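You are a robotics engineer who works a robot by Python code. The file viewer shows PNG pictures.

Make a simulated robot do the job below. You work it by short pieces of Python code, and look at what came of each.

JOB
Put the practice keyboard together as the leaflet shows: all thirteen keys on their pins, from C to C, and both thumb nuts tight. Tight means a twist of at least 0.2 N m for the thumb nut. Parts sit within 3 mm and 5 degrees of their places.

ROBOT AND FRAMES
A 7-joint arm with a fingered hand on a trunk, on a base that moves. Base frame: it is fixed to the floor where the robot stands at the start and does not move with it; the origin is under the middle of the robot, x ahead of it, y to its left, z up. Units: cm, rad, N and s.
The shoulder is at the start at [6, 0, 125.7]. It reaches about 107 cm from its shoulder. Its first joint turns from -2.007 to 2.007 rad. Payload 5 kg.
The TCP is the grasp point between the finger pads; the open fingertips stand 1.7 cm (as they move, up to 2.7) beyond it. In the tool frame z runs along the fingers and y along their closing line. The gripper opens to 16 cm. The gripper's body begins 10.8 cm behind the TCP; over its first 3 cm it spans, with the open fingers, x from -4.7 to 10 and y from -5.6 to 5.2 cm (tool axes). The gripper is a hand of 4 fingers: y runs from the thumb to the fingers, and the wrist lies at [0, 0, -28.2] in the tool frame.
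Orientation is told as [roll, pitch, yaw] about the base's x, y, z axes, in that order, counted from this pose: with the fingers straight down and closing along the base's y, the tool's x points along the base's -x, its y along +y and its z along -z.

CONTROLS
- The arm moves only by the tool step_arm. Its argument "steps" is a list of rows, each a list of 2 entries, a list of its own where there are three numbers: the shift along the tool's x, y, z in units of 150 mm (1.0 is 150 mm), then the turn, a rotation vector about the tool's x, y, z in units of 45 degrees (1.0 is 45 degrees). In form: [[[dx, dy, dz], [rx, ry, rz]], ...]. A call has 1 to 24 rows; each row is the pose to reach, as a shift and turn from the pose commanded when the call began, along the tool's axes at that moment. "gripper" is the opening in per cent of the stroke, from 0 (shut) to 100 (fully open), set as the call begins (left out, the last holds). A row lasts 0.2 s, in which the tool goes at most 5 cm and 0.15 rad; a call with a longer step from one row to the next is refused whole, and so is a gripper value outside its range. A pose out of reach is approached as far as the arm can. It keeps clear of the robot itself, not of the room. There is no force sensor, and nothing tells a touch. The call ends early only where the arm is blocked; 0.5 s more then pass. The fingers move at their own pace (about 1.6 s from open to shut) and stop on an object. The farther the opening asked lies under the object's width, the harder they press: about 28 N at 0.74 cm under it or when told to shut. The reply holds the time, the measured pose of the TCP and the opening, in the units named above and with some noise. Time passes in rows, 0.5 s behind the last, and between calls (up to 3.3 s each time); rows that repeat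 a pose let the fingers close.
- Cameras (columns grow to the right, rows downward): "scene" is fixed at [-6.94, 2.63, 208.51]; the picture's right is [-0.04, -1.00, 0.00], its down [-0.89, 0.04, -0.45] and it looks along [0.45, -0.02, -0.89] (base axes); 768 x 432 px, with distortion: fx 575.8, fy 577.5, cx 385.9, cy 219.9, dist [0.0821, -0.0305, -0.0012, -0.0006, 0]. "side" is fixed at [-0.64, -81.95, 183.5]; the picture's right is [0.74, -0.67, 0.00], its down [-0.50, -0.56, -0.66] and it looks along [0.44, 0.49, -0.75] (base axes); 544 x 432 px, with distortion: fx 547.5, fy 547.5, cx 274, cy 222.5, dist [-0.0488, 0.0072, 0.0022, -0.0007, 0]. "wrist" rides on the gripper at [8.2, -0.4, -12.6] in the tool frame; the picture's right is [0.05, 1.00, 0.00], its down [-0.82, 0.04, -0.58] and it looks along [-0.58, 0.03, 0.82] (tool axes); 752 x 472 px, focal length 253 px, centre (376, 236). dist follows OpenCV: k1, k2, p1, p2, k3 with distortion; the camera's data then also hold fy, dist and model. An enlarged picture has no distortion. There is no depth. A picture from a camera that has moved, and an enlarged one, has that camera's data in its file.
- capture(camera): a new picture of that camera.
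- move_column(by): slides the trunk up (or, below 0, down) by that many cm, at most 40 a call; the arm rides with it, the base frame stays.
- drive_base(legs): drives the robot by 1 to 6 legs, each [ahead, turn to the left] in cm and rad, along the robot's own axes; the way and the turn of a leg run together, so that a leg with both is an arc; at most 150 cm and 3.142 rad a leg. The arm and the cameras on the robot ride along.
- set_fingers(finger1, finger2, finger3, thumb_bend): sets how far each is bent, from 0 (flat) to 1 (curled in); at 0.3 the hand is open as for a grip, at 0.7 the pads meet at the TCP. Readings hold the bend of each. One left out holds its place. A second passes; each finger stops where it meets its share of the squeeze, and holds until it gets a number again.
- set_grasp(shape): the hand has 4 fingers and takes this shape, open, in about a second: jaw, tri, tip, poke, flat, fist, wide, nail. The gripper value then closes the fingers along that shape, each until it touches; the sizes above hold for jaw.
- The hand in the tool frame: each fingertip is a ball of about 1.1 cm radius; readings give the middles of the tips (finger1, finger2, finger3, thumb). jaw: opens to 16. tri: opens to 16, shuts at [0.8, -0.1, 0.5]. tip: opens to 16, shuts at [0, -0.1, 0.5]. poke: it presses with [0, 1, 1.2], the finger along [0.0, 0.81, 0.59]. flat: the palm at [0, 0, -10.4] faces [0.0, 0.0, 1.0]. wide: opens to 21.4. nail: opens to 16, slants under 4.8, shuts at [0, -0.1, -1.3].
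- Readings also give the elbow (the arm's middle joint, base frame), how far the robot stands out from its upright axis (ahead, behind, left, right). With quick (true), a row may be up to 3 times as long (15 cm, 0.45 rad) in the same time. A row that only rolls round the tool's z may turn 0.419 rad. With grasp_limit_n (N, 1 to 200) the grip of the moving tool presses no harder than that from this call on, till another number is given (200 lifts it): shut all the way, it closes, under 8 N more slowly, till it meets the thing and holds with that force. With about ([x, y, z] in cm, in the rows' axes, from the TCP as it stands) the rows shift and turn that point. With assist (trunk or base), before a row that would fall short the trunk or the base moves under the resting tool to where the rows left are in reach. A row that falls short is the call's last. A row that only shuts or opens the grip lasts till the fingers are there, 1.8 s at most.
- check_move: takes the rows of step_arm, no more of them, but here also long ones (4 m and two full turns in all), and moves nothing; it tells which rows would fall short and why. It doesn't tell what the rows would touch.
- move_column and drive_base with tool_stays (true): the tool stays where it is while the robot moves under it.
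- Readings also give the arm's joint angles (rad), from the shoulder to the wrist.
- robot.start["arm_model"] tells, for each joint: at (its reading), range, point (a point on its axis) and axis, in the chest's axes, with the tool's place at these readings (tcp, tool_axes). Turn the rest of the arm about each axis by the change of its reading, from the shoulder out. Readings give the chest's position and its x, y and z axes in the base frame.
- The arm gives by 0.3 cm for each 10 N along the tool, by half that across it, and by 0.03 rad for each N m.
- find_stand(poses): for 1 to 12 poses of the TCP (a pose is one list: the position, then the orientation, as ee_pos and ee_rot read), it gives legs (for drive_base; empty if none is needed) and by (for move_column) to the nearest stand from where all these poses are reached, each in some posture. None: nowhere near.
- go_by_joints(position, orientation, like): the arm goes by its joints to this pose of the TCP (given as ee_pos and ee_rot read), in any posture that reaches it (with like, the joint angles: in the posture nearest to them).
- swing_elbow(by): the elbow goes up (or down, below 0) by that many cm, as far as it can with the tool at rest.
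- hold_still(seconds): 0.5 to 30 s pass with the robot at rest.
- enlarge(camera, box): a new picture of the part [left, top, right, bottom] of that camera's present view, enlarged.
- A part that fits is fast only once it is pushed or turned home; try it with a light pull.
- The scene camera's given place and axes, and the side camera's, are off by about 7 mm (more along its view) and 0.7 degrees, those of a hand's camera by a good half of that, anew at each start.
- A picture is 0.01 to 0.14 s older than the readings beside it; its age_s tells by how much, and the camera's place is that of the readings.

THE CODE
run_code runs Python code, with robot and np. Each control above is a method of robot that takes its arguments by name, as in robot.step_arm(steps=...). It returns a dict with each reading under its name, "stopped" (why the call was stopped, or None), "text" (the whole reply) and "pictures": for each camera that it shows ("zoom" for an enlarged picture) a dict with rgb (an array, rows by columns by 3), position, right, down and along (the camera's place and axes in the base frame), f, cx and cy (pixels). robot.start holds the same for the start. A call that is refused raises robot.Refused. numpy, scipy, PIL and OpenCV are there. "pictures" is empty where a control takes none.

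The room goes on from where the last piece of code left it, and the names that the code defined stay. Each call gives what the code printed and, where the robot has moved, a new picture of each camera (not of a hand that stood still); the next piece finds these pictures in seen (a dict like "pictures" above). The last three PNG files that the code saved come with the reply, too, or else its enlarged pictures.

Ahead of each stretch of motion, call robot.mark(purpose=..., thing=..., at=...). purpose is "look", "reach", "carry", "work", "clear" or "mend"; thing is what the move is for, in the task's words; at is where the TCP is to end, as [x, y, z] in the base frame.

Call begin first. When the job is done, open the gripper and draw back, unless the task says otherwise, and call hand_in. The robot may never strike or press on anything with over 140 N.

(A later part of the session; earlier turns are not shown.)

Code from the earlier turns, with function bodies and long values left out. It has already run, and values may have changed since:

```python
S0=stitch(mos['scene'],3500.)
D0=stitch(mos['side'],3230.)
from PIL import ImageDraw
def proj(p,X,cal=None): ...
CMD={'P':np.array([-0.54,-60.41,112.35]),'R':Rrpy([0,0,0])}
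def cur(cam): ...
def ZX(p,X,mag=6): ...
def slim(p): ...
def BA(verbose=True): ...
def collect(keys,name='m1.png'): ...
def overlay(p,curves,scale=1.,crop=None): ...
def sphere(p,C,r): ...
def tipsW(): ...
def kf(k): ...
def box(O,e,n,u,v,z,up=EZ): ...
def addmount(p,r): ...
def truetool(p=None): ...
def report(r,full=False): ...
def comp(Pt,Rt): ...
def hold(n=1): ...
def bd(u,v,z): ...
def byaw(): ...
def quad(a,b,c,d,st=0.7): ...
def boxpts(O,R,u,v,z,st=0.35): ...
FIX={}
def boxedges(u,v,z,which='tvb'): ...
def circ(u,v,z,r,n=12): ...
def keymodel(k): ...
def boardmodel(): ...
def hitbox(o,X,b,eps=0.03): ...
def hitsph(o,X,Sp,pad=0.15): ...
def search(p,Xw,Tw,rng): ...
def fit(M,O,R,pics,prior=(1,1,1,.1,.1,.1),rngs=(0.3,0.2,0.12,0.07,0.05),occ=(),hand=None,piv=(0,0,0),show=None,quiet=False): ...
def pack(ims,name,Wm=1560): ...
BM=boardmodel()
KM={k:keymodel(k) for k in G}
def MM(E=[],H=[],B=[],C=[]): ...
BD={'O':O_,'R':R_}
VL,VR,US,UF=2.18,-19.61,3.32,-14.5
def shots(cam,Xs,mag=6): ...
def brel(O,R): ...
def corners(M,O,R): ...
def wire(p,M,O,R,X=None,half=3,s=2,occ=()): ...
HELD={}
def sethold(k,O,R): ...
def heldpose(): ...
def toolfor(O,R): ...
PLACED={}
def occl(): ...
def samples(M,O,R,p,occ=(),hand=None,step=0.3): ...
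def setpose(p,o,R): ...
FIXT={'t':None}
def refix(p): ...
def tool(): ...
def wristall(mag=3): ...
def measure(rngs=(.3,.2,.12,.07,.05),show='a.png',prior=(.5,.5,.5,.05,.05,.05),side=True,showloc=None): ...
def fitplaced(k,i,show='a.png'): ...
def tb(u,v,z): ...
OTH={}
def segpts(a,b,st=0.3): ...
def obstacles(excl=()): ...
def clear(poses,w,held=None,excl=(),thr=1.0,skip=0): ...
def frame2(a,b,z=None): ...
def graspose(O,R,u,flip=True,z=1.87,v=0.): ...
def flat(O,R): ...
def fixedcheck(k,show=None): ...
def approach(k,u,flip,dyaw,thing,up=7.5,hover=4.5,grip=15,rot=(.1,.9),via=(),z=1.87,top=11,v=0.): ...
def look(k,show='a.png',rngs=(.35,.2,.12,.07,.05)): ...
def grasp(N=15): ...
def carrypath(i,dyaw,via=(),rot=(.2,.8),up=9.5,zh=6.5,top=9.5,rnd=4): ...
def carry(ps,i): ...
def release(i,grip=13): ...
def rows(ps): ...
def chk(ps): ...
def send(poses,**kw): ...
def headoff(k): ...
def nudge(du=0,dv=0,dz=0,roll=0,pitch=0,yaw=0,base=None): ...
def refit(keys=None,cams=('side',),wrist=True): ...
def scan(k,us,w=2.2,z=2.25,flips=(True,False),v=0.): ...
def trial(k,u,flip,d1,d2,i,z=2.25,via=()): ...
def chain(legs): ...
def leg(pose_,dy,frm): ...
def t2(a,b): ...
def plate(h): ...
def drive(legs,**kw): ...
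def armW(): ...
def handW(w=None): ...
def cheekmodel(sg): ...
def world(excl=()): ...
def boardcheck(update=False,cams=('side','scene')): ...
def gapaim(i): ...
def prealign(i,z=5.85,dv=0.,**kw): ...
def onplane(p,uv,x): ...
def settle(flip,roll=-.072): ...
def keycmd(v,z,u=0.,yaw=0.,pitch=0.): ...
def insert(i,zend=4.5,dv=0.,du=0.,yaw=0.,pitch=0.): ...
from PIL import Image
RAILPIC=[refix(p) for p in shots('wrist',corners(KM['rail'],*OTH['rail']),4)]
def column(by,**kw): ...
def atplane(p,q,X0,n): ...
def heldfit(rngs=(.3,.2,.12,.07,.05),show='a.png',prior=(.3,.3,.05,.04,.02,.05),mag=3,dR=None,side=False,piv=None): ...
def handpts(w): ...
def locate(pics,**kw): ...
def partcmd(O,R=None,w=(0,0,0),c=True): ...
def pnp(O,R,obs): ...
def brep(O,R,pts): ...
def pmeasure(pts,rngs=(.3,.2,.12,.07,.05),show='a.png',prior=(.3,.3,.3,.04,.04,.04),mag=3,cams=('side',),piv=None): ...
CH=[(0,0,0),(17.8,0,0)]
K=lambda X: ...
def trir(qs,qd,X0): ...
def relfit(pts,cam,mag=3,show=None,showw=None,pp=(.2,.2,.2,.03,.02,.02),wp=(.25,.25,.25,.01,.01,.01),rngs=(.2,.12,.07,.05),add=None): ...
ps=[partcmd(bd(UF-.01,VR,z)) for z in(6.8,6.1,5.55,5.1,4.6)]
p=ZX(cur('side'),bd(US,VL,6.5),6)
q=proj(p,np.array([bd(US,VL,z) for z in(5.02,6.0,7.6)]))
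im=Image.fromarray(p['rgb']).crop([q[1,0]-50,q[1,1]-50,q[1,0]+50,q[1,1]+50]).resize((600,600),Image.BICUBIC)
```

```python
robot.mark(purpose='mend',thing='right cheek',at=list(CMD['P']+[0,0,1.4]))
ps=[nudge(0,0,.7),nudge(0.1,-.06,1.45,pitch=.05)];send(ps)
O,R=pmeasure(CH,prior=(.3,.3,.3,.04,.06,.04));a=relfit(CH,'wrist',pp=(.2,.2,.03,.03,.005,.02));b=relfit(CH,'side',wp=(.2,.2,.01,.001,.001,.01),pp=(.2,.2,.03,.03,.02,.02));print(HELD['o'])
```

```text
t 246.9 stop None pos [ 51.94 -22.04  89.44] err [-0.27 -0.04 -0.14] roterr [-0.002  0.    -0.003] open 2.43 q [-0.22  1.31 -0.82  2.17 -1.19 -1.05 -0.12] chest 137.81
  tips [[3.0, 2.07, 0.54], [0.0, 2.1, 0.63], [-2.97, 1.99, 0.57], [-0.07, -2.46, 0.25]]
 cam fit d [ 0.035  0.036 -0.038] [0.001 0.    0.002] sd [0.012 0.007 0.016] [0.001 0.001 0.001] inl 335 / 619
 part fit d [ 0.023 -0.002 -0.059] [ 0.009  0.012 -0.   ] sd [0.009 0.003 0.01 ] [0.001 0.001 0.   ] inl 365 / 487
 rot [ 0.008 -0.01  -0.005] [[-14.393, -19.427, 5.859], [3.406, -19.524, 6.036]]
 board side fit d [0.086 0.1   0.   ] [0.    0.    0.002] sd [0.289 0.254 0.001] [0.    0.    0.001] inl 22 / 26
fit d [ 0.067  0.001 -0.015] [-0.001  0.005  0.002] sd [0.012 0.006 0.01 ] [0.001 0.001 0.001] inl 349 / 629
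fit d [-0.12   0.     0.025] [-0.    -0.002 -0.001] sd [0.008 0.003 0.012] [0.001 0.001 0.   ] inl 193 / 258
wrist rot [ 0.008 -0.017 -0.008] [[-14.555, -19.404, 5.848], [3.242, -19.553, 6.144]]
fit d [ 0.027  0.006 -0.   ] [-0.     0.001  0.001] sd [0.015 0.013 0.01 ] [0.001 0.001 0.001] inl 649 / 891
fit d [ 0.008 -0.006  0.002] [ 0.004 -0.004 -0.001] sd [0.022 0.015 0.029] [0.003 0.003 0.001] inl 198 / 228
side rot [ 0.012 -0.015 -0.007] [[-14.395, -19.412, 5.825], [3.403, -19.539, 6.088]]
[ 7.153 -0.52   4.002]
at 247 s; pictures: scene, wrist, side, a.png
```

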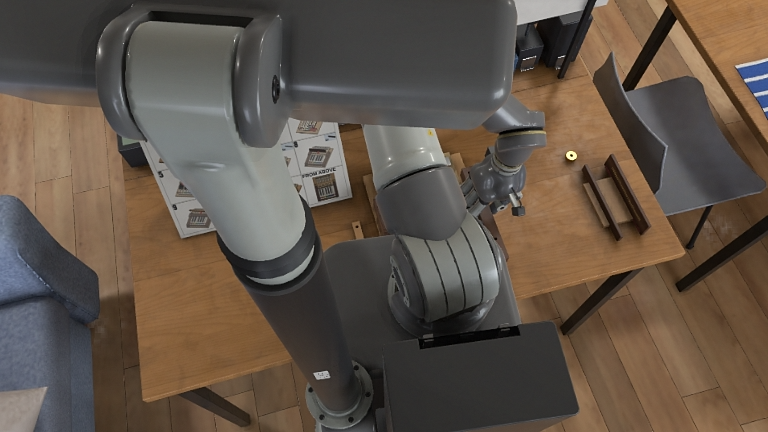

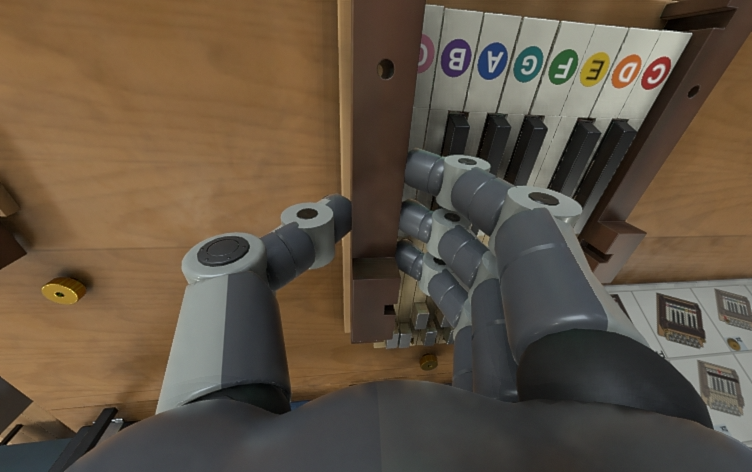

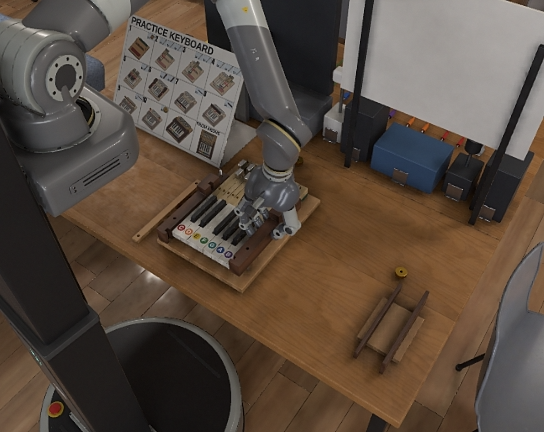

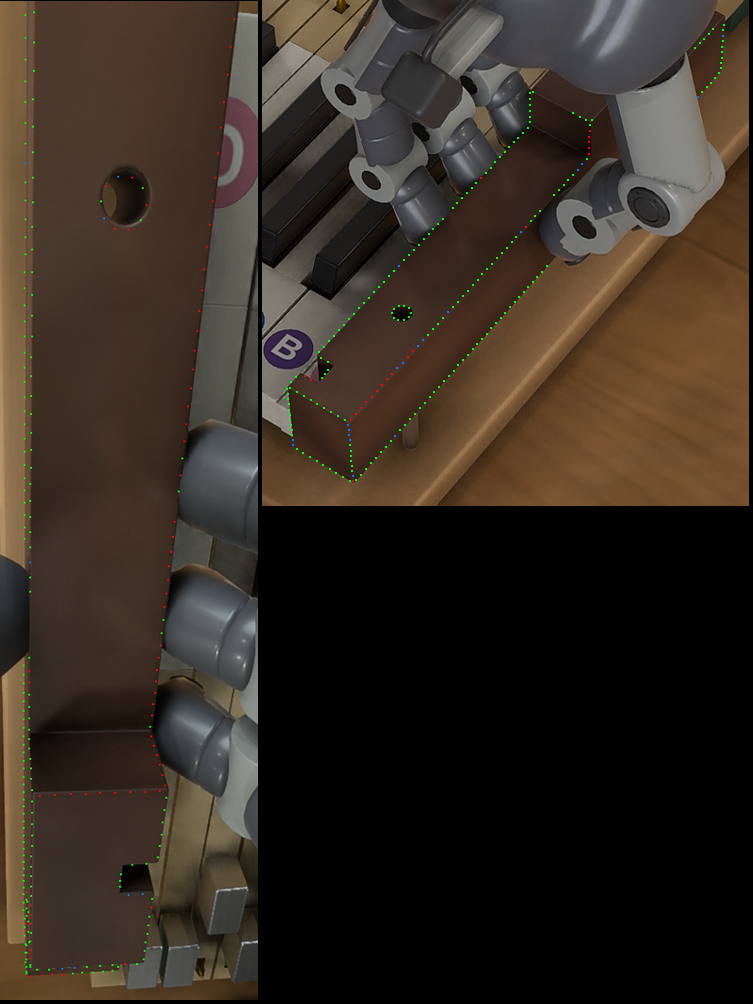

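```python
O,R=heldpose();k='cR';M=KM[k];hd=handW();cs=corners(M,O,R)
pics=[refix(p) for p in shots('wrist',cs,3)]+shots('side',cs)
for d in([0,0,0],[-.08,0,.08],[-.16,0,.16],[-.24,0,.24]):
    O2,R2=fit(M,O+BD['R']@np.array(d),R,pics,hand=hd,rngs=(.1,.07,.05,.05),piv=(7,0,3),occ=occl(),prior=(.3,.3,.3,.04,.04,.04),show='a.png' if d[2]==.16 else None);brep(O2,R2,CH)
    if d[2]==.16: best=(O2,R2)
```

```text
fit d [-0.014 -0.002 -0.005] [0. 0. 0.] sd [0.009 0.003 0.01 ] [0.001 0.001 0.   ] inl 372 / 486
 rot [ 0.008 -0.01  -0.005] [[-14.407, -19.429, 5.855], [3.392, -19.521, 6.029]]
fit d [ 0.063 -0.002 -0.085] [0. 0. 0.] sd [0.009 0.003 0.01 ] [0.001 0.001 0.   ] inl 373 / 486
 rot [ 0.008 -0.01  -0.005] [[-14.409, -19.43, 5.856], [3.39, -19.521, 6.03]]
fit d [ 0.141 -0.002 -0.165] [0. 0. 0.] sd [0.009 0.003 0.01 ] [0.001 0.001 0.   ] inl 374 / 486
 rot [ 0.008 -0.01  -0.005] [[-14.411, -19.43, 5.857], [3.388, -19.521, 6.031]]
fit d [ 0.205 -0.002 -0.238] [-0.  0.  0.] sd [0.009 0.003 0.01 ] [0.001 0.001 0.   ] inl 366 / 487
 rot [ 0.007 -0.01  -0.005] [[-14.426, -19.43, 5.864], [3.373, -19.523, 6.04]]
at 247 s; pictures: a.png
```

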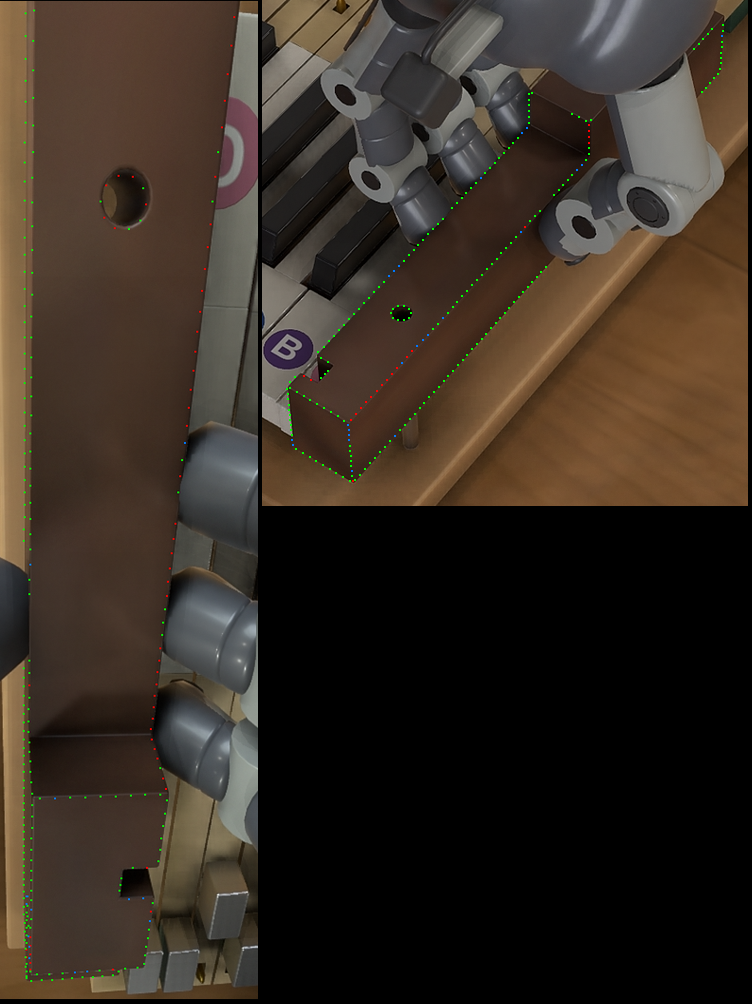

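```python
ps=[partcmd(bd(UF+.02,VR-.025,z)) for z in(6.25,6.1,5.8,5.55)];print([(BD['R'].T@(p_[0]-CMD['P'])).round(2) for p_ in ps]);send(ps)
O,R=pmeasure(CH,prior=(.3,.3,.3,.04,.06,.04));b=relfit(CH,'side',wp=(.2,.2,.01,.001,.001,.01),pp=(.2,.2,.03,.03,.02,.02));print(HELD['o'])
```

```text
[array([-0.05, -0.14,  0.32]), array([-0.05, -0.14,  0.17]), array([-0.05, -0.14, -0.13]), array([-0.05, -0.14, -0.38])]
t 248.0 stop None pos [ 51.94 -22.38  89.27] err [-0.26 -0.23  0.07] roterr [-0.001 -0.009 -0.   ] open 2.42 q [-0.22  1.32 -0.82  2.16 -1.18 -1.04 -0.14] chest 137.82
  tips [[3.05, 1.97, 0.73], [0.0, 2.1, 0.63], [-2.97, 1.99, 0.57], [-0.07, -2.46, 0.25]]
 cam fit d [-0.003 -0.064 -0.043] [-0.001 -0.001  0.001] sd [0.011 0.006 0.009] [0.    0.001 0.001] inl 375 / 632
 part fit d [-0.127 -0.002  0.111] [ 0.002 -0.019  0.002] sd [0.006 0.003 0.008] [0.001 0.001 0.   ] inl 430 / 492
 rot [ 0.003 -0.028  0.005] [[-14.493, -19.748, 5.675], [3.299, -19.651, 6.166]]
 board side fit d [0.087 0.1   0.   ] [0.    0.    0.002] sd [0.282 0.248 0.001] [0.    0.    0.002] inl 20 / 21
fit d [ 0.028  0.006 -0.   ] [-0.     0.001  0.001] sd [0.016 0.012 0.01 ] [0.001 0.001 0.001] inl 670 / 932
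fit d [ 0.003 -0.003 -0.004] [ 0.002 -0.004 -0.001] sd [0.021 0.015 0.029] [0.003 0.003 0.001] inl 203 / 232
side rot [ 0.005 -0.032  0.004] [[-14.501, -19.735, 5.637], [3.289, -19.673, 6.21]]
[ 7.207 -0.531  4.035]
at 248 s; pictures: scene, wrist, side, a.png
```

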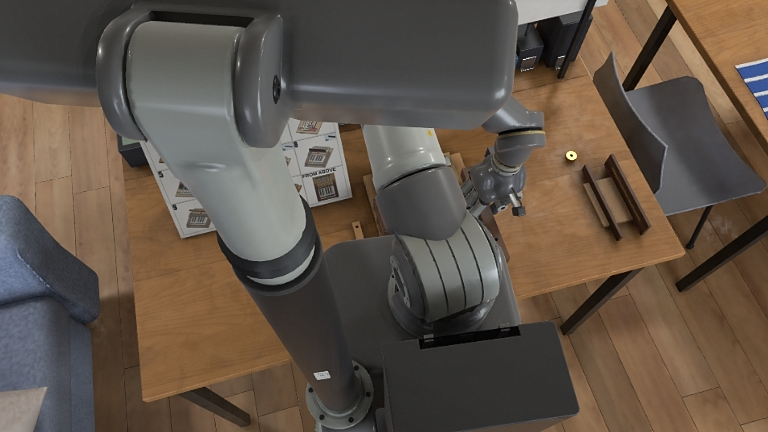

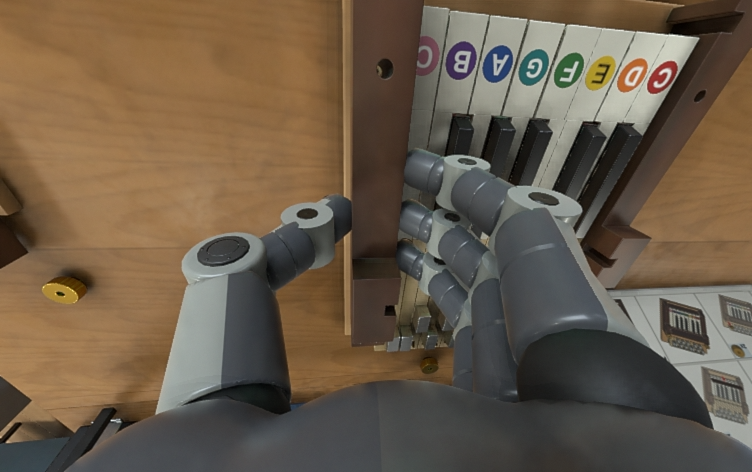

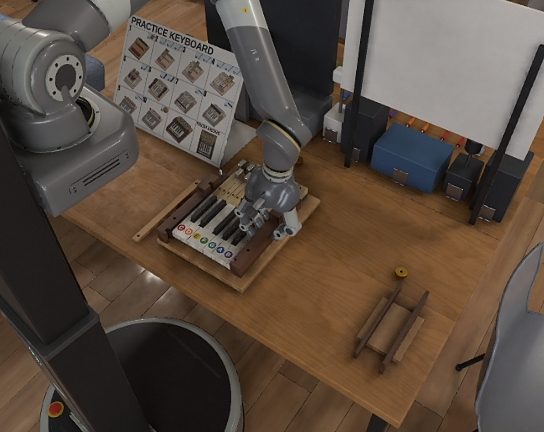

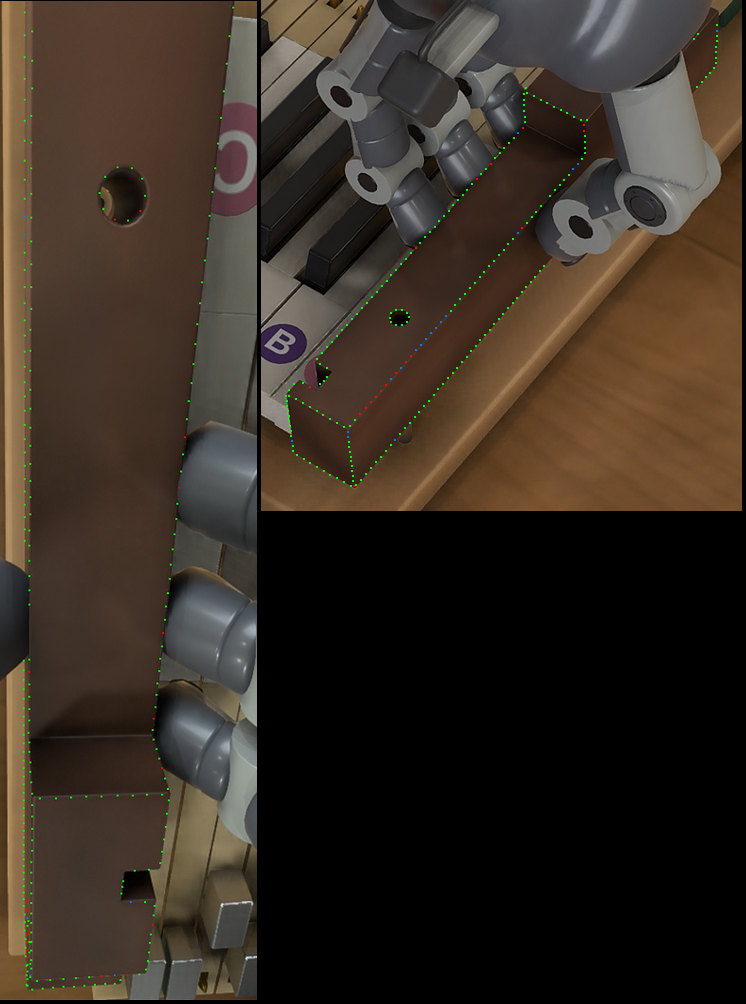

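```python
ims=[]
for (u,v,zs) in((US,VL,(1.78,6.05,7.6)),(US,VR,(1.78,6.05,7.6)),(UF,VL,(1.78,4.6,5.2)),(UF,VR,(1.78,4.6,5.2))):
    for p in(S0,D0):
        q=proj(p,np.array([bd(u,v,z) for z in zs]));c=(q[0]+q[2])/2;m=4;x0,y0=int(c[0]-45),int(c[1]-70)
        im=Image.fromarray(p['rgb']).crop([x0,y0,x0+90,y0+140]).resize((90*m,140*m),Image.BICUBIC);d=ImageDraw.Draw(im)
        for z in zs:
            rr=.275 if z<max(zs) else .1
            for t in np.arange(16)*np.pi/8:
                a=(proj(p,bd(u+rr*np.cos(t),v+rr*np.sin(t),z)[None])[0]-[x0,y0])*m;d.rectangle([a[0]-1,a[1]-1,a[0],a[1]],fill=(0,255,0))
        ims.append(im)
W_=Image.new('RGB',(1440,1120))
for i,im in enumerate(ims):W_.paste(im,((i%4)*360,(i//4)*560))
W_.save('a.png')
p=refix(ZX(cur('wrist'),heldpose()[0]+[0,0,2],6));Image.fromarray(p['rgb']).save('b.png');print(proj(p,np.array([bd(UF,VR,5.2),heldpose()[0]])))
p=ZX(cur('side'),bd(US,VR,4),6);Image.fromarray(p['rgb']).save('c.png');print(proj(p,np.array([bd(US,VR,1.78),bd(US,VR,6.1)])))
```

```text
[[347.093 237.749]
 [338.246 237.113]]
[[270.285 253.492]
 [273.075 182.695]]
at 248 s; pictures: a.png, b.png, c.png
```

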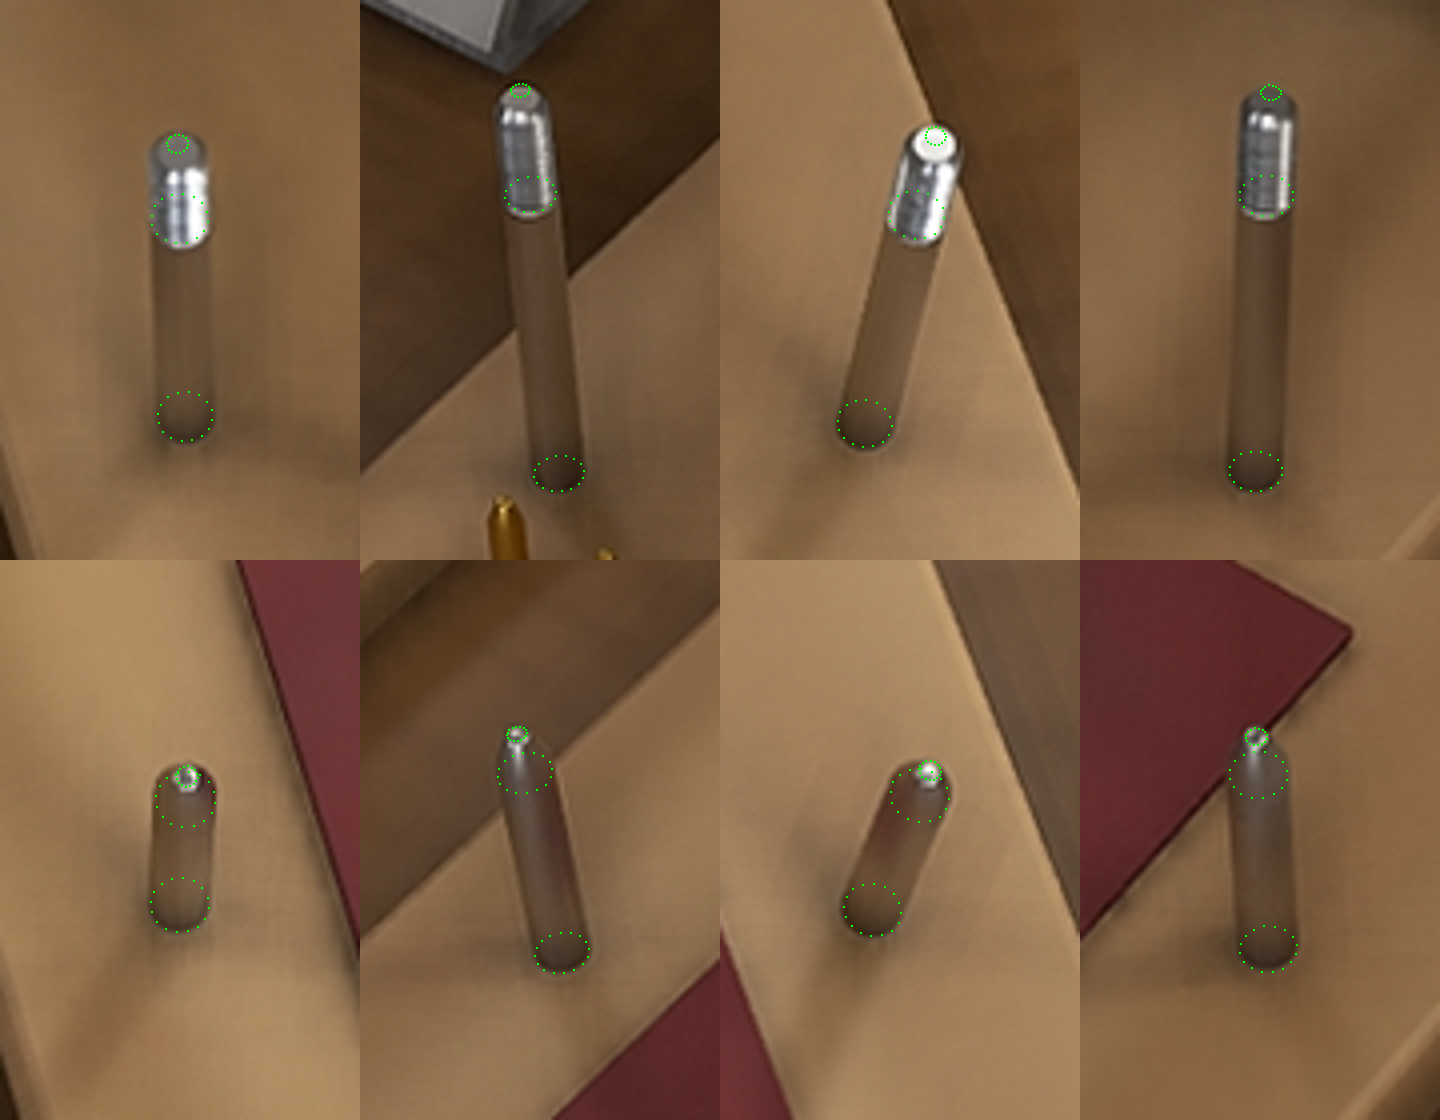

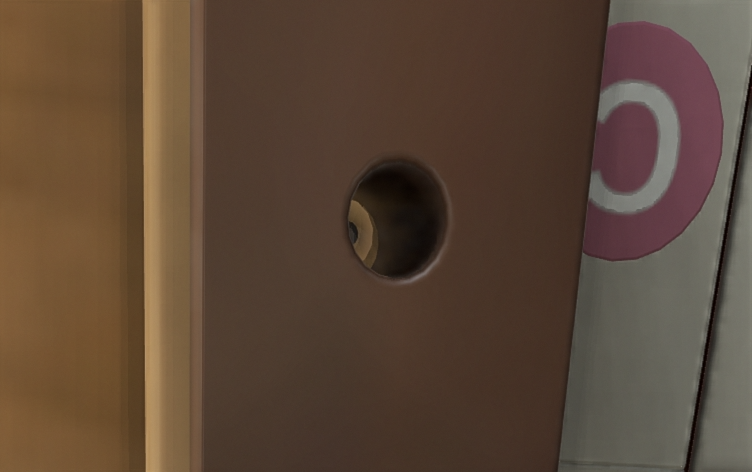

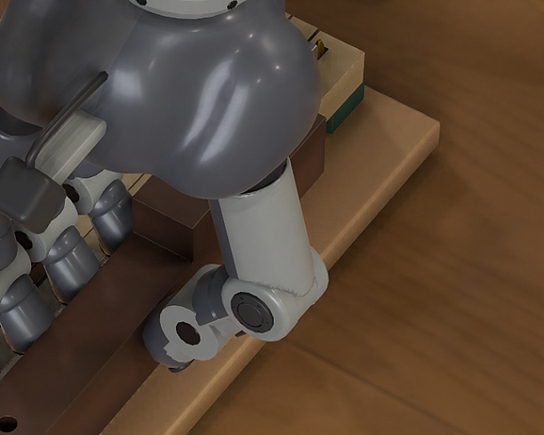

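```python
ps=[nudge(0.0,.07,0.03,pitch=.004),nudge(0.0,.14,0.03,pitch=.008)];send(ps)
O,R=pmeasure(CH,prior=(.3,.3,.3,.04,.06,.04));b=relfit(CH,'side',wp=(.2,.2,.01,.001,.001,.01),pp=(.2,.2,.03,.03,.02,.02));print(HELD['o'])
p=refix(ZX(cur('wrist'),heldpose()[0]+[0,0,2],6));Image.fromarray(p['rgb']).save('b.png');print(proj(p,np.array([bd(UF,VR,5.2),heldpose()[0]])))
```

```text
t 248.8 stop None pos [ 51.95 -22.2   89.23] err [-0.21 -0.19  0.01] roterr [-0.001 -0.009 -0.004] open 2.42 q [-0.23  1.32 -0.82  2.16 -1.2  -1.04 -0.12] chest 137.82
  tips [[3.05, 1.97, 0.73], [0.0, 2.1, 0.63], [-3.08, 1.85, 0.59], [-0.07, -2.46, 0.25]]
 cam fit d [ 0.044  0.006 -0.041] [ 0.001  0.002 -0.001] sd [0.011 0.006 0.009] [0.    0.001 0.001] inl 368 / 633
 part fit d [-0.005 -0.    -0.005] [-0.    -0.009 -0.007] sd [0.007 0.003 0.008] [0.001 0.001 0.   ] inl 430 / 493
 rot [ 0.001 -0.031 -0.002] [[-14.483, -19.603, 5.611], [3.308, -19.644, 6.158]]
 board side fit d [ 0.064  0.08  -0.   ] [0.    0.    0.002] sd [0.291 0.256 0.001] [0.    0.    0.002] inl 21 / 22
fit d [0.026 0.004 0.   ] [-0.     0.001  0.001] sd [0.016 0.012 0.01 ] [0.001 0.001 0.001] inl 667 / 920
fit d [ 0.008 -0.001 -0.003] [ 0.003 -0.003 -0.001] sd [0.021 0.015 0.029] [0.003 0.003 0.001] inl 205 / 234
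side rot [ 0.004 -0.034 -0.004] [[-14.488, -19.585, 5.581], [3.302, -19.657, 6.192]]
[ 7.176 -0.491  4.108]
[[343.827 243.572]
 [349.312 245.182]]
at 249 s; pictures: scene, wrist, side, a.png, b.png
```

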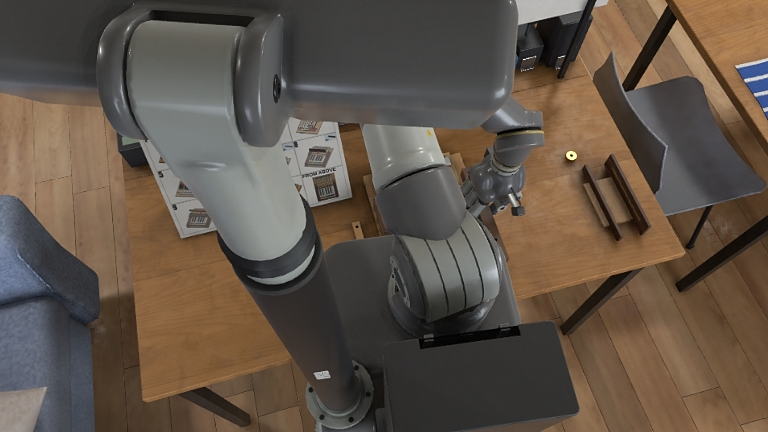

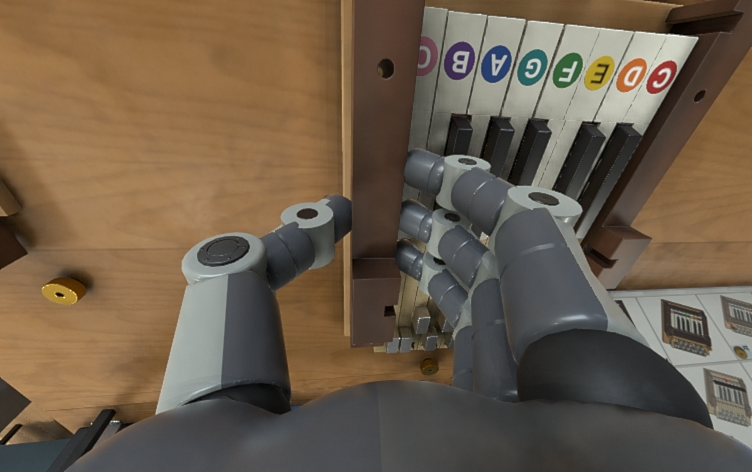

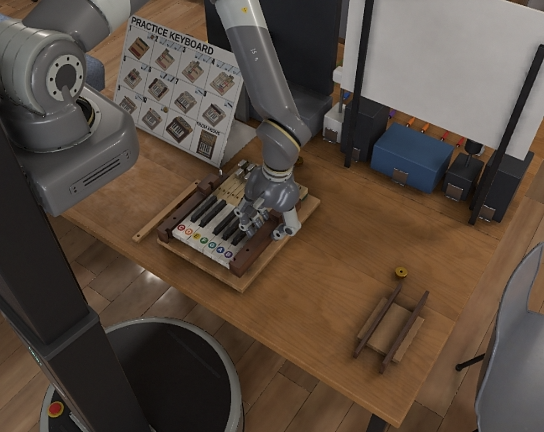

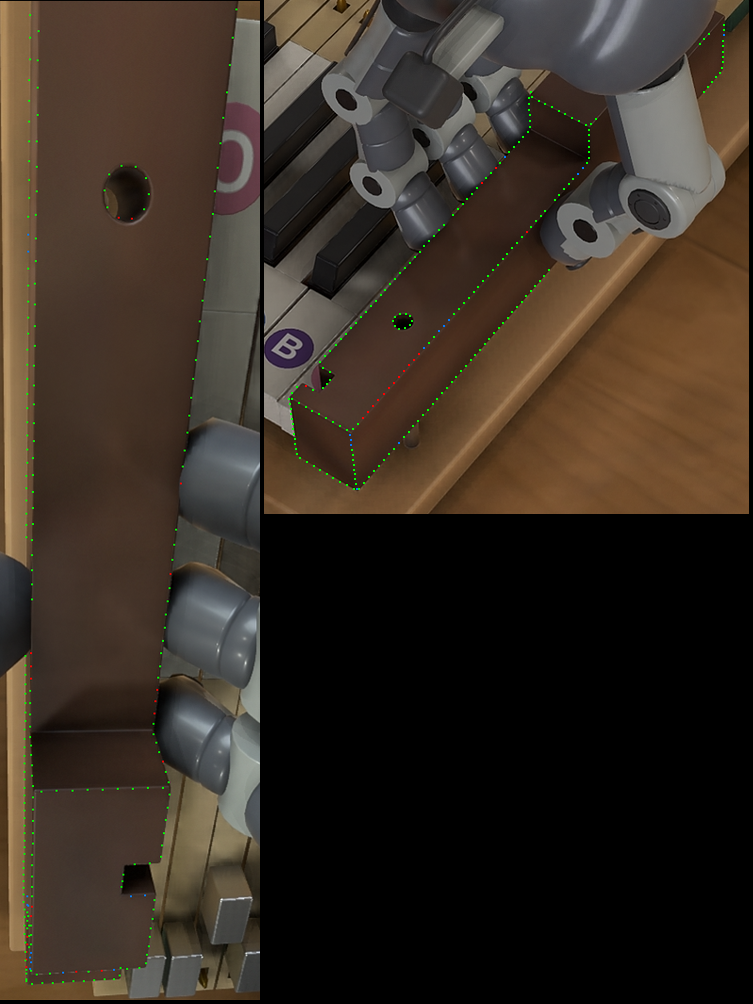

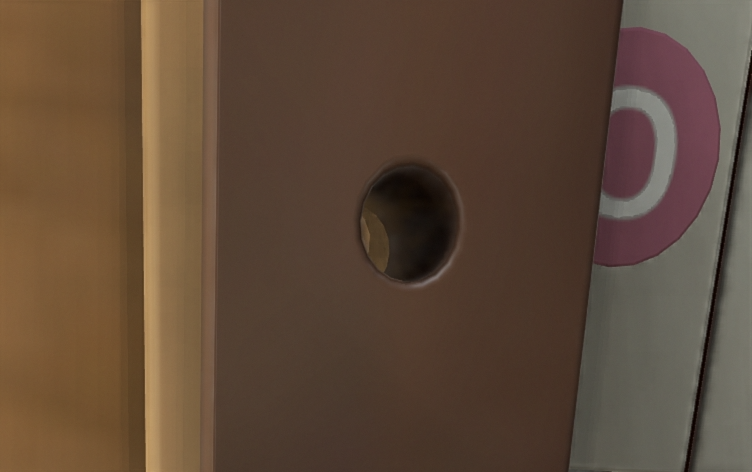

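```python
ps=[nudge(-.1,0,0.02),nudge(-.2,0,0.02)];send(ps)
O,R=pmeasure(CH,prior=(.3,.3,.3,.04,.06,.04));b=relfit(CH,'side',wp=(.2,.2,.01,.001,.001,.01),pp=(.2,.2,.03,.03,.02,.02));print(HELD['o'])
```

```text
t 249.6 stop None pos [ 51.87 -22.15  89.33] err [-0.1  -0.09  0.09] roterr [-0.004 -0.004 -0.004] open 2.42 q [-0.23  1.32 -0.82  2.16 -1.2  -1.04 -0.12] chest 137.81
  tips [[3.05, 1.97, 0.73], [0.0, 2.1, 0.63], [-3.0, 2.0, 0.62], [-0.07, -2.46, 0.25]]
 cam fit d [0.036 0.029 0.063] [-0.     0.001 -0.001] sd [0.012 0.007 0.018] [0.001 0.001 0.001] inl 352 / 636
 part fit d [ 0.004  0.001 -0.011] [0.    0.015 0.001] sd [0.008 0.003 0.009] [0.001 0.001 0.   ] inl 424 / 497
 rot [-0.    -0.009 -0.002] [[-14.613, -19.566, 5.755], [3.186, -19.596, 5.919]]
 board side fit d [ 0.062  0.078 -0.   ] [0.    0.    0.002] sd [0.29  0.256 0.001] [0.    0.    0.001] inl 21 / 23
fit d [0.022 0.    0.   ] [0.    0.001 0.001] sd [0.015 0.012 0.01 ] [0.001 0.001 0.001] inl 656 / 908
fit d [-0.001 -0.009 -0.005] [ 0.005 -0.003 -0.001] sd [0.022 0.015 0.029] [0.003 0.002 0.001] inl 215 / 238
side rot [ 0.004 -0.013 -0.004] [[-14.623, -19.545, 5.722], [3.175, -19.61, 5.951]]
[ 7.233 -0.489  4.009]
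at 250 s; pictures: scene, wrist, side, a.png
```

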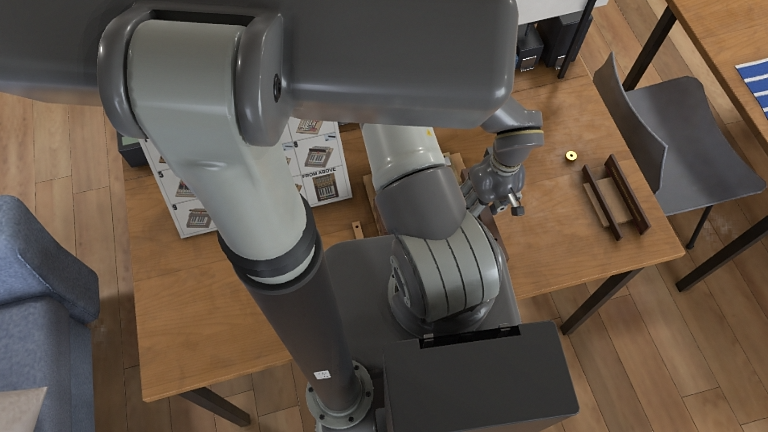

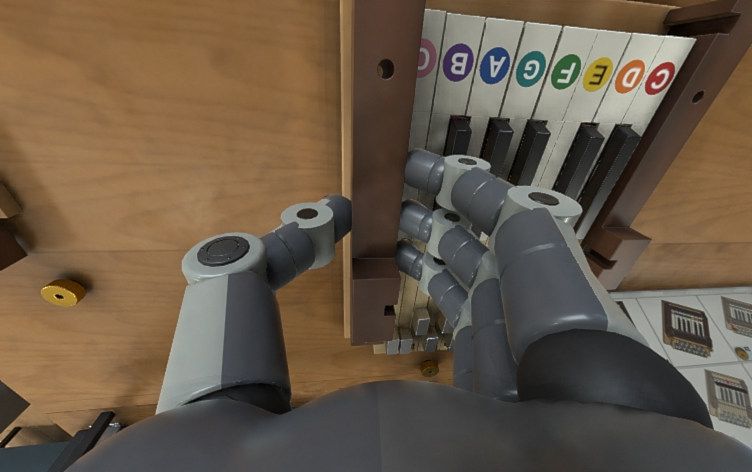

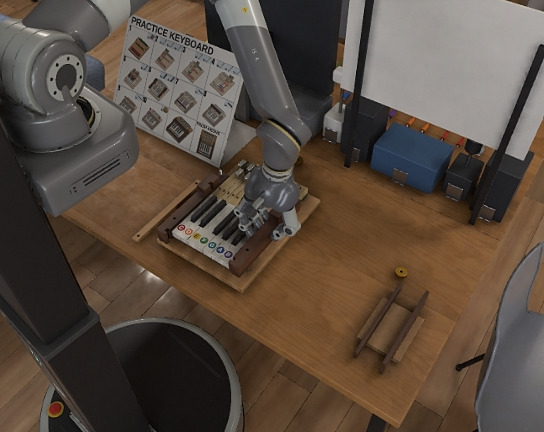

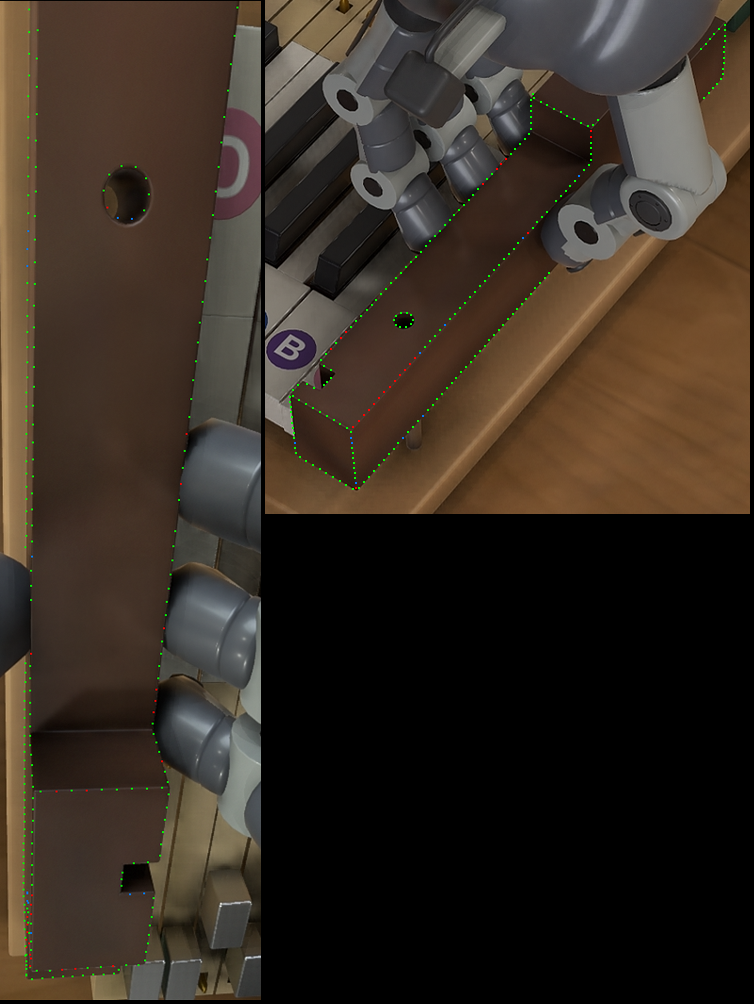

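```python
robot.mark(purpose='carry',thing='right cheek',at=list(CMD['P']+[0,0,-2.0]))
ps=[nudge(0.02,-.02,dz,pitch=.004) for dz in(-.4,-.85,-1.3)];send(ps)
O,R=pmeasure(CH,prior=(.3,.3,.3,.04,.06,.04));print(HELD['o'])
for dz in(-.4,-.6,-.8): clear([nudge(0,0,dz)],2.7,excl=['cR'],thr=.8)
```

```text
t 250.5 stop None pos [ 51.96 -22.19  87.9 ] err [-0.03 -0.12 -0.05] roterr [-0.004 -0.003 -0.003] open 2.42 q [-0.22  1.35 -0.8   2.14 -1.19 -1.03 -0.12] chest 137.82
  tips [[3.05, 1.97, 0.73], [0.0, 2.1, 0.63], [-3.0, 2.0, 0.62], [-0.07, -2.46, 0.25]]
 cam fit d [ 0.128 -0.019 -0.131] [-0.003 -0.001  0.002] sd [0.01  0.007 0.018] [0.001 0.001 0.001] inl 380 / 641
 part fit d [ 0.024 -0.     0.015] [ 0.    -0.006  0.003] sd [0.007 0.003 0.009] [0.001 0.001 0.   ] inl 411 / 492
 rot [ 0.004 -0.008 -0.   ] [[-14.606, -19.572, 4.544], [3.194, -19.575, 4.68]]
 board side fit d [0.06  0.078 0.   ] [-0.    -0.     0.003] sd [0.243 0.212 0.001] [0.    0.    0.004] inl 22 / 23
[ 7.186 -0.511  4.031]
clearance {}
clearance {('C2', 'hand'): (0.77, 1)}
clearance {('C2', 'hand'): (0.57, 1)}
at 251 s; pictures: scene, wrist, side, a.png
```

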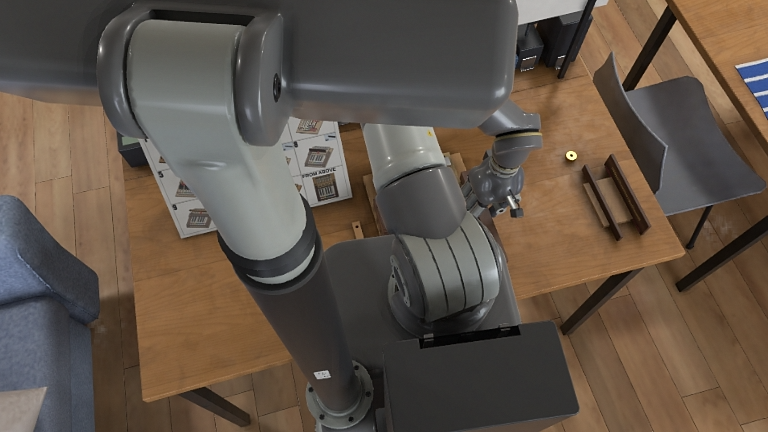

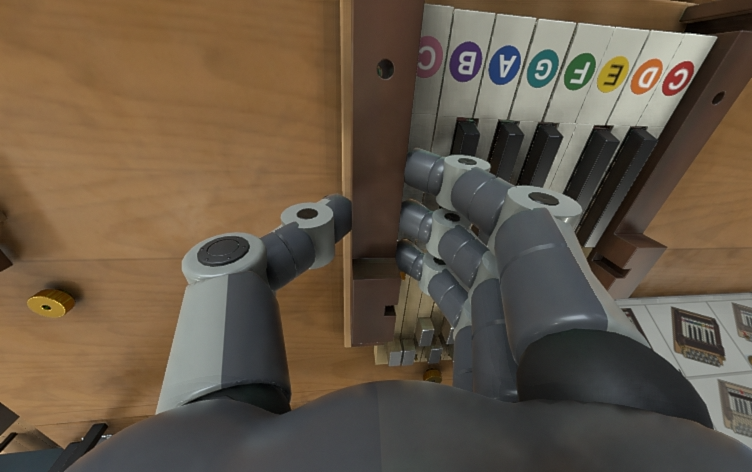

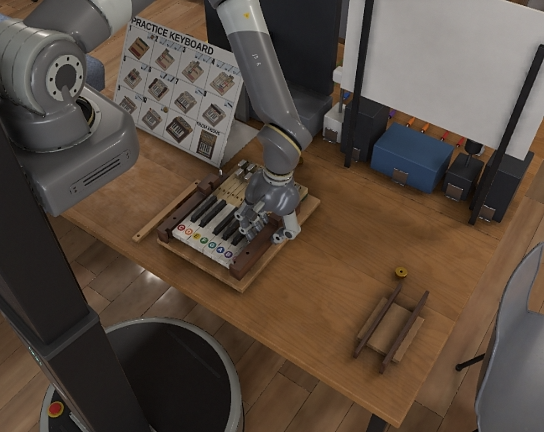

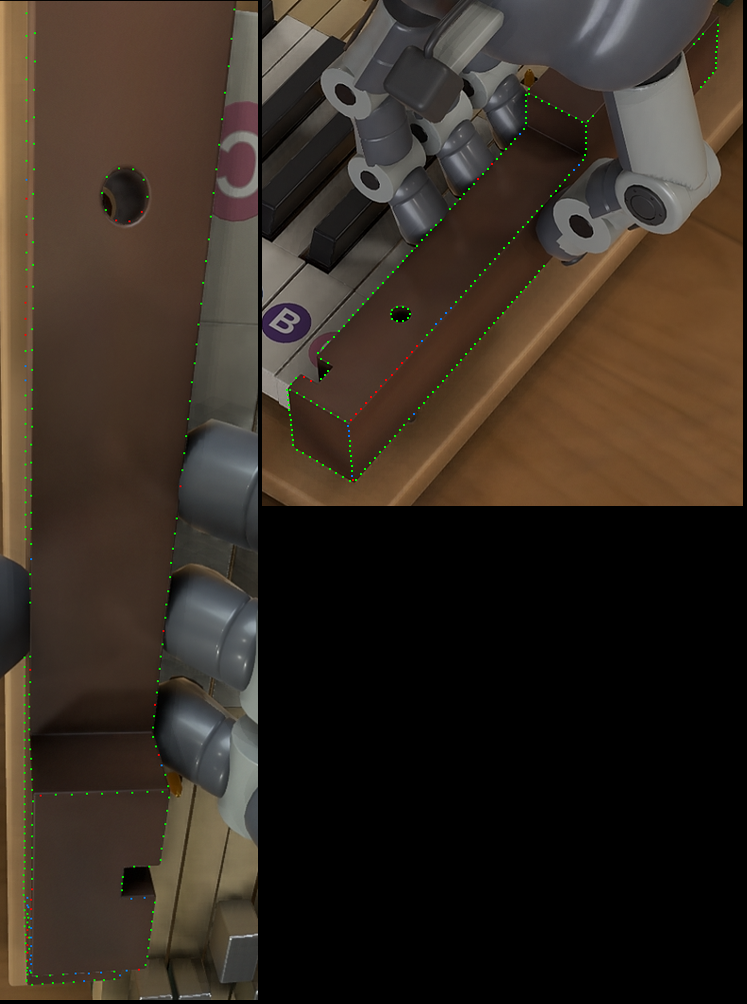

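```python
ps=[nudge(0.02,-.0,dz) for dz in(-.6,-1.15)];clear(ps,3.7,excl=['cR'],thr=.8);send(ps)
robot.mark(purpose='clear',thing='right cheek',at=list(CMD['P']+[0,0,7]));send(hold(1),gripper=23)
def seatfit(k,O,R,pts,show='a.png',prior=(.2,.2,.3,.02,.02,.01),rngs=(.3,.2,.12,.07,.05),cams=('side',),piv=(7,0,3)):
    M=KM[k];FIXT['t']=None;wa=wristall();print(' cam ',end='');locate(wa,occ=[(M,O,R)],excl=[k]);cs=corners(M,O,R)
    pics=[refix(p) for p in shots('wrist',cs,3)]+sum([shots(c,cs) for c in cams],[])
    O,R=fit(M,O,R,pics,hand=handW(),rngs=rngs,piv=piv,show=show,occ=[(KM[j],*PLACED[j]) for j in PLACED if j!=k],prior=prior);brep(O,R,pts);PLACED[k]=(O,R);HELD.clear();return O,R
O,R=seatfit('cR',bd(UF,VR,1.78),BD['R'],CH)
```

```text
clearance {('C2', 'hand'): (0.27, 2), ('k4', 'hand'): (0.75, 2)}
t 251.3 stop None pos [ 51.94 -22.1   86.69] err [-0.07 -0.03 -0.11] roterr [-0.002  0.001 -0.003] open 2.42 q [-0.22  1.38 -0.79  2.12 -1.17 -1.03 -0.12] chest 137.85
  tips [[3.05, 1.97, 0.73], [0.0, 2.1, 0.63], [-3.0, 2.0, 0.62], [-0.07, -2.46, 0.25]]
t 252.5 stop None pos [ 51.96 -22.08  86.69] err [-0.05 -0.01 -0.11] roterr [-0.002  0.001 -0.003] open 3.49 q [-0.22  1.38 -0.79  2.12 -1.17 -1.03 -0.12] chest 137.75
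  tips [[3.02, 2.92, 0.66], [0.03, 2.89, 0.65], [-2.97, 2.87, 0.65], [-0.07, -3.09, 0.34]]
 cam fit d [ 0.1    0.091 -0.09 ] [0.    0.001 0.001] sd [0.008 0.005 0.012] [0.001 0.001 0.   ] inl 410 / 683
fit d [-0.084 -0.031  0.118] [-0.003  0.002 -0.004] sd [0.007 0.003 0.009] [0.001 0.001 0.   ] inl 408 / 513
 rot [-0.003  0.002 -0.004] [[-14.59, -19.62, 1.91], [3.21, -19.692, 1.878]]
at 253 s; pictures: scene, wrist, side, a.png
```

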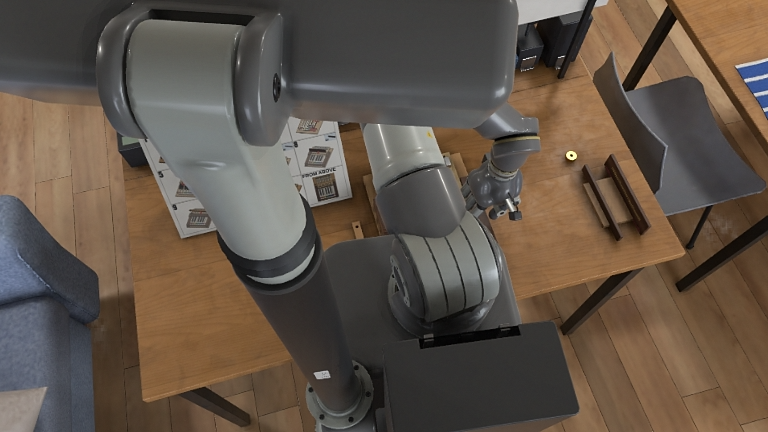

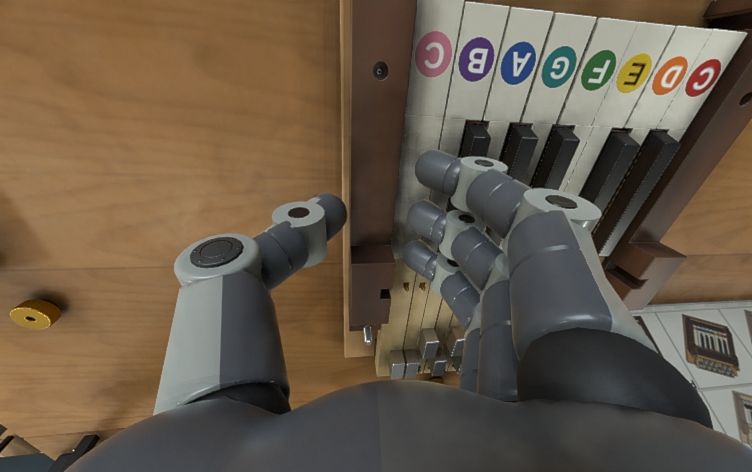

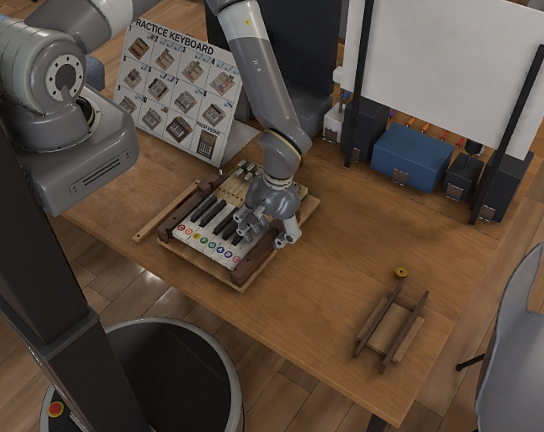

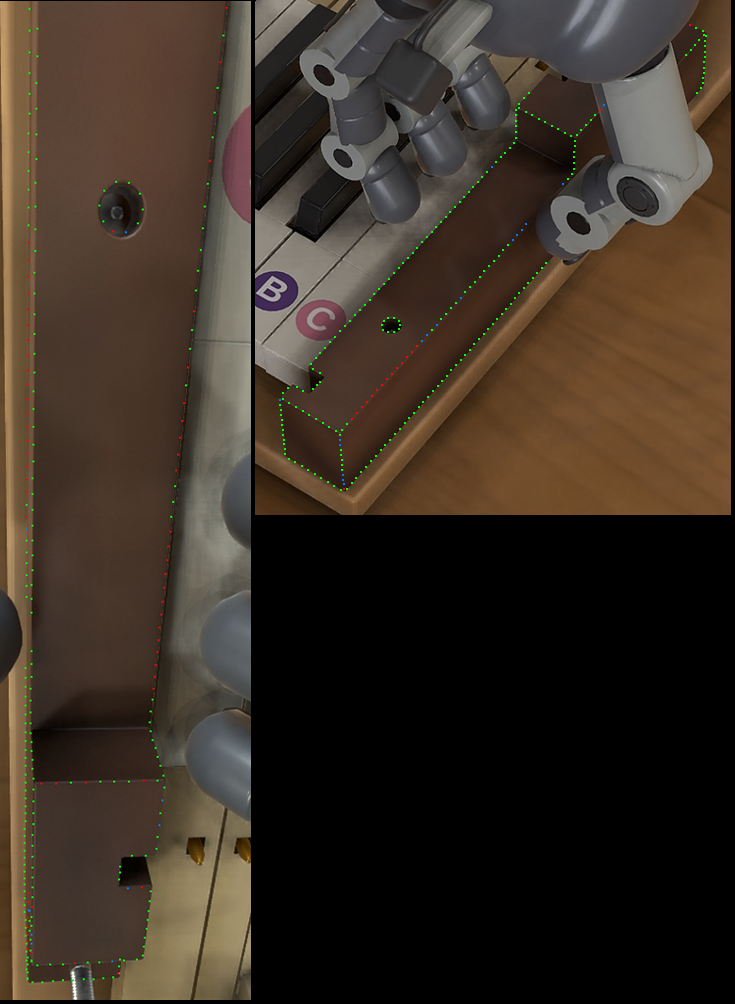

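```python
for k in('slip','name','rack'):
    print(k,KM[k]['B'],OTH[k][0].round(2),OTH[k][1][:,0].round(3),len(KM[k]['E']))
cs=corners(KM['name'],*OTH['name'])+corners(KM['slip'],*OTH['slip'])+corners(KM['rack'],*OTH['rack'])
a=shots('side',cs)[0];b=shots('scene',cs)[0]
pack([Image.fromarray(a['rgb']),Image.fromarray(b['rgb'])],'a.png')
# leaflet, rectified from the start mosaic
import cv2
src=proj(S0,np.array([FIX['leafTL'],FIX['leafTR'],FIX['leafBR'],FIX['leafBL']])).astype(np.float32)
Hm=cv2.getPerspectiveTransform(src,np.float32([[0,0],[1680,0],[1680,1190],[0,1190]]));Image.fromarray(cv2.warpPerspective(S0['rgb'],Hm,(1680,1190),flags=cv2.INTER_CUBIC)).save('b.png')
```

```text
slip [((-10.2, 10.2), (-0.39, 0.39), (0, 2.55))] [ 56.84 -52.4   80.35] [ 0.975  0.223 -0.001] 12
name [((-10.2, 10.2), (-0.39, 0.39), (0, 4.7))] [ 58.16 -58.27  80.32] [0.975 0.223 0.002] 12
rack [((37.5, 49.6), (-71.8, -61.9), (0, 1.2))] [ 0.    0.   79.91] [ 0.974  0.225 -0.   ] 0
at 253 s; pictures: a.png, b.png
```

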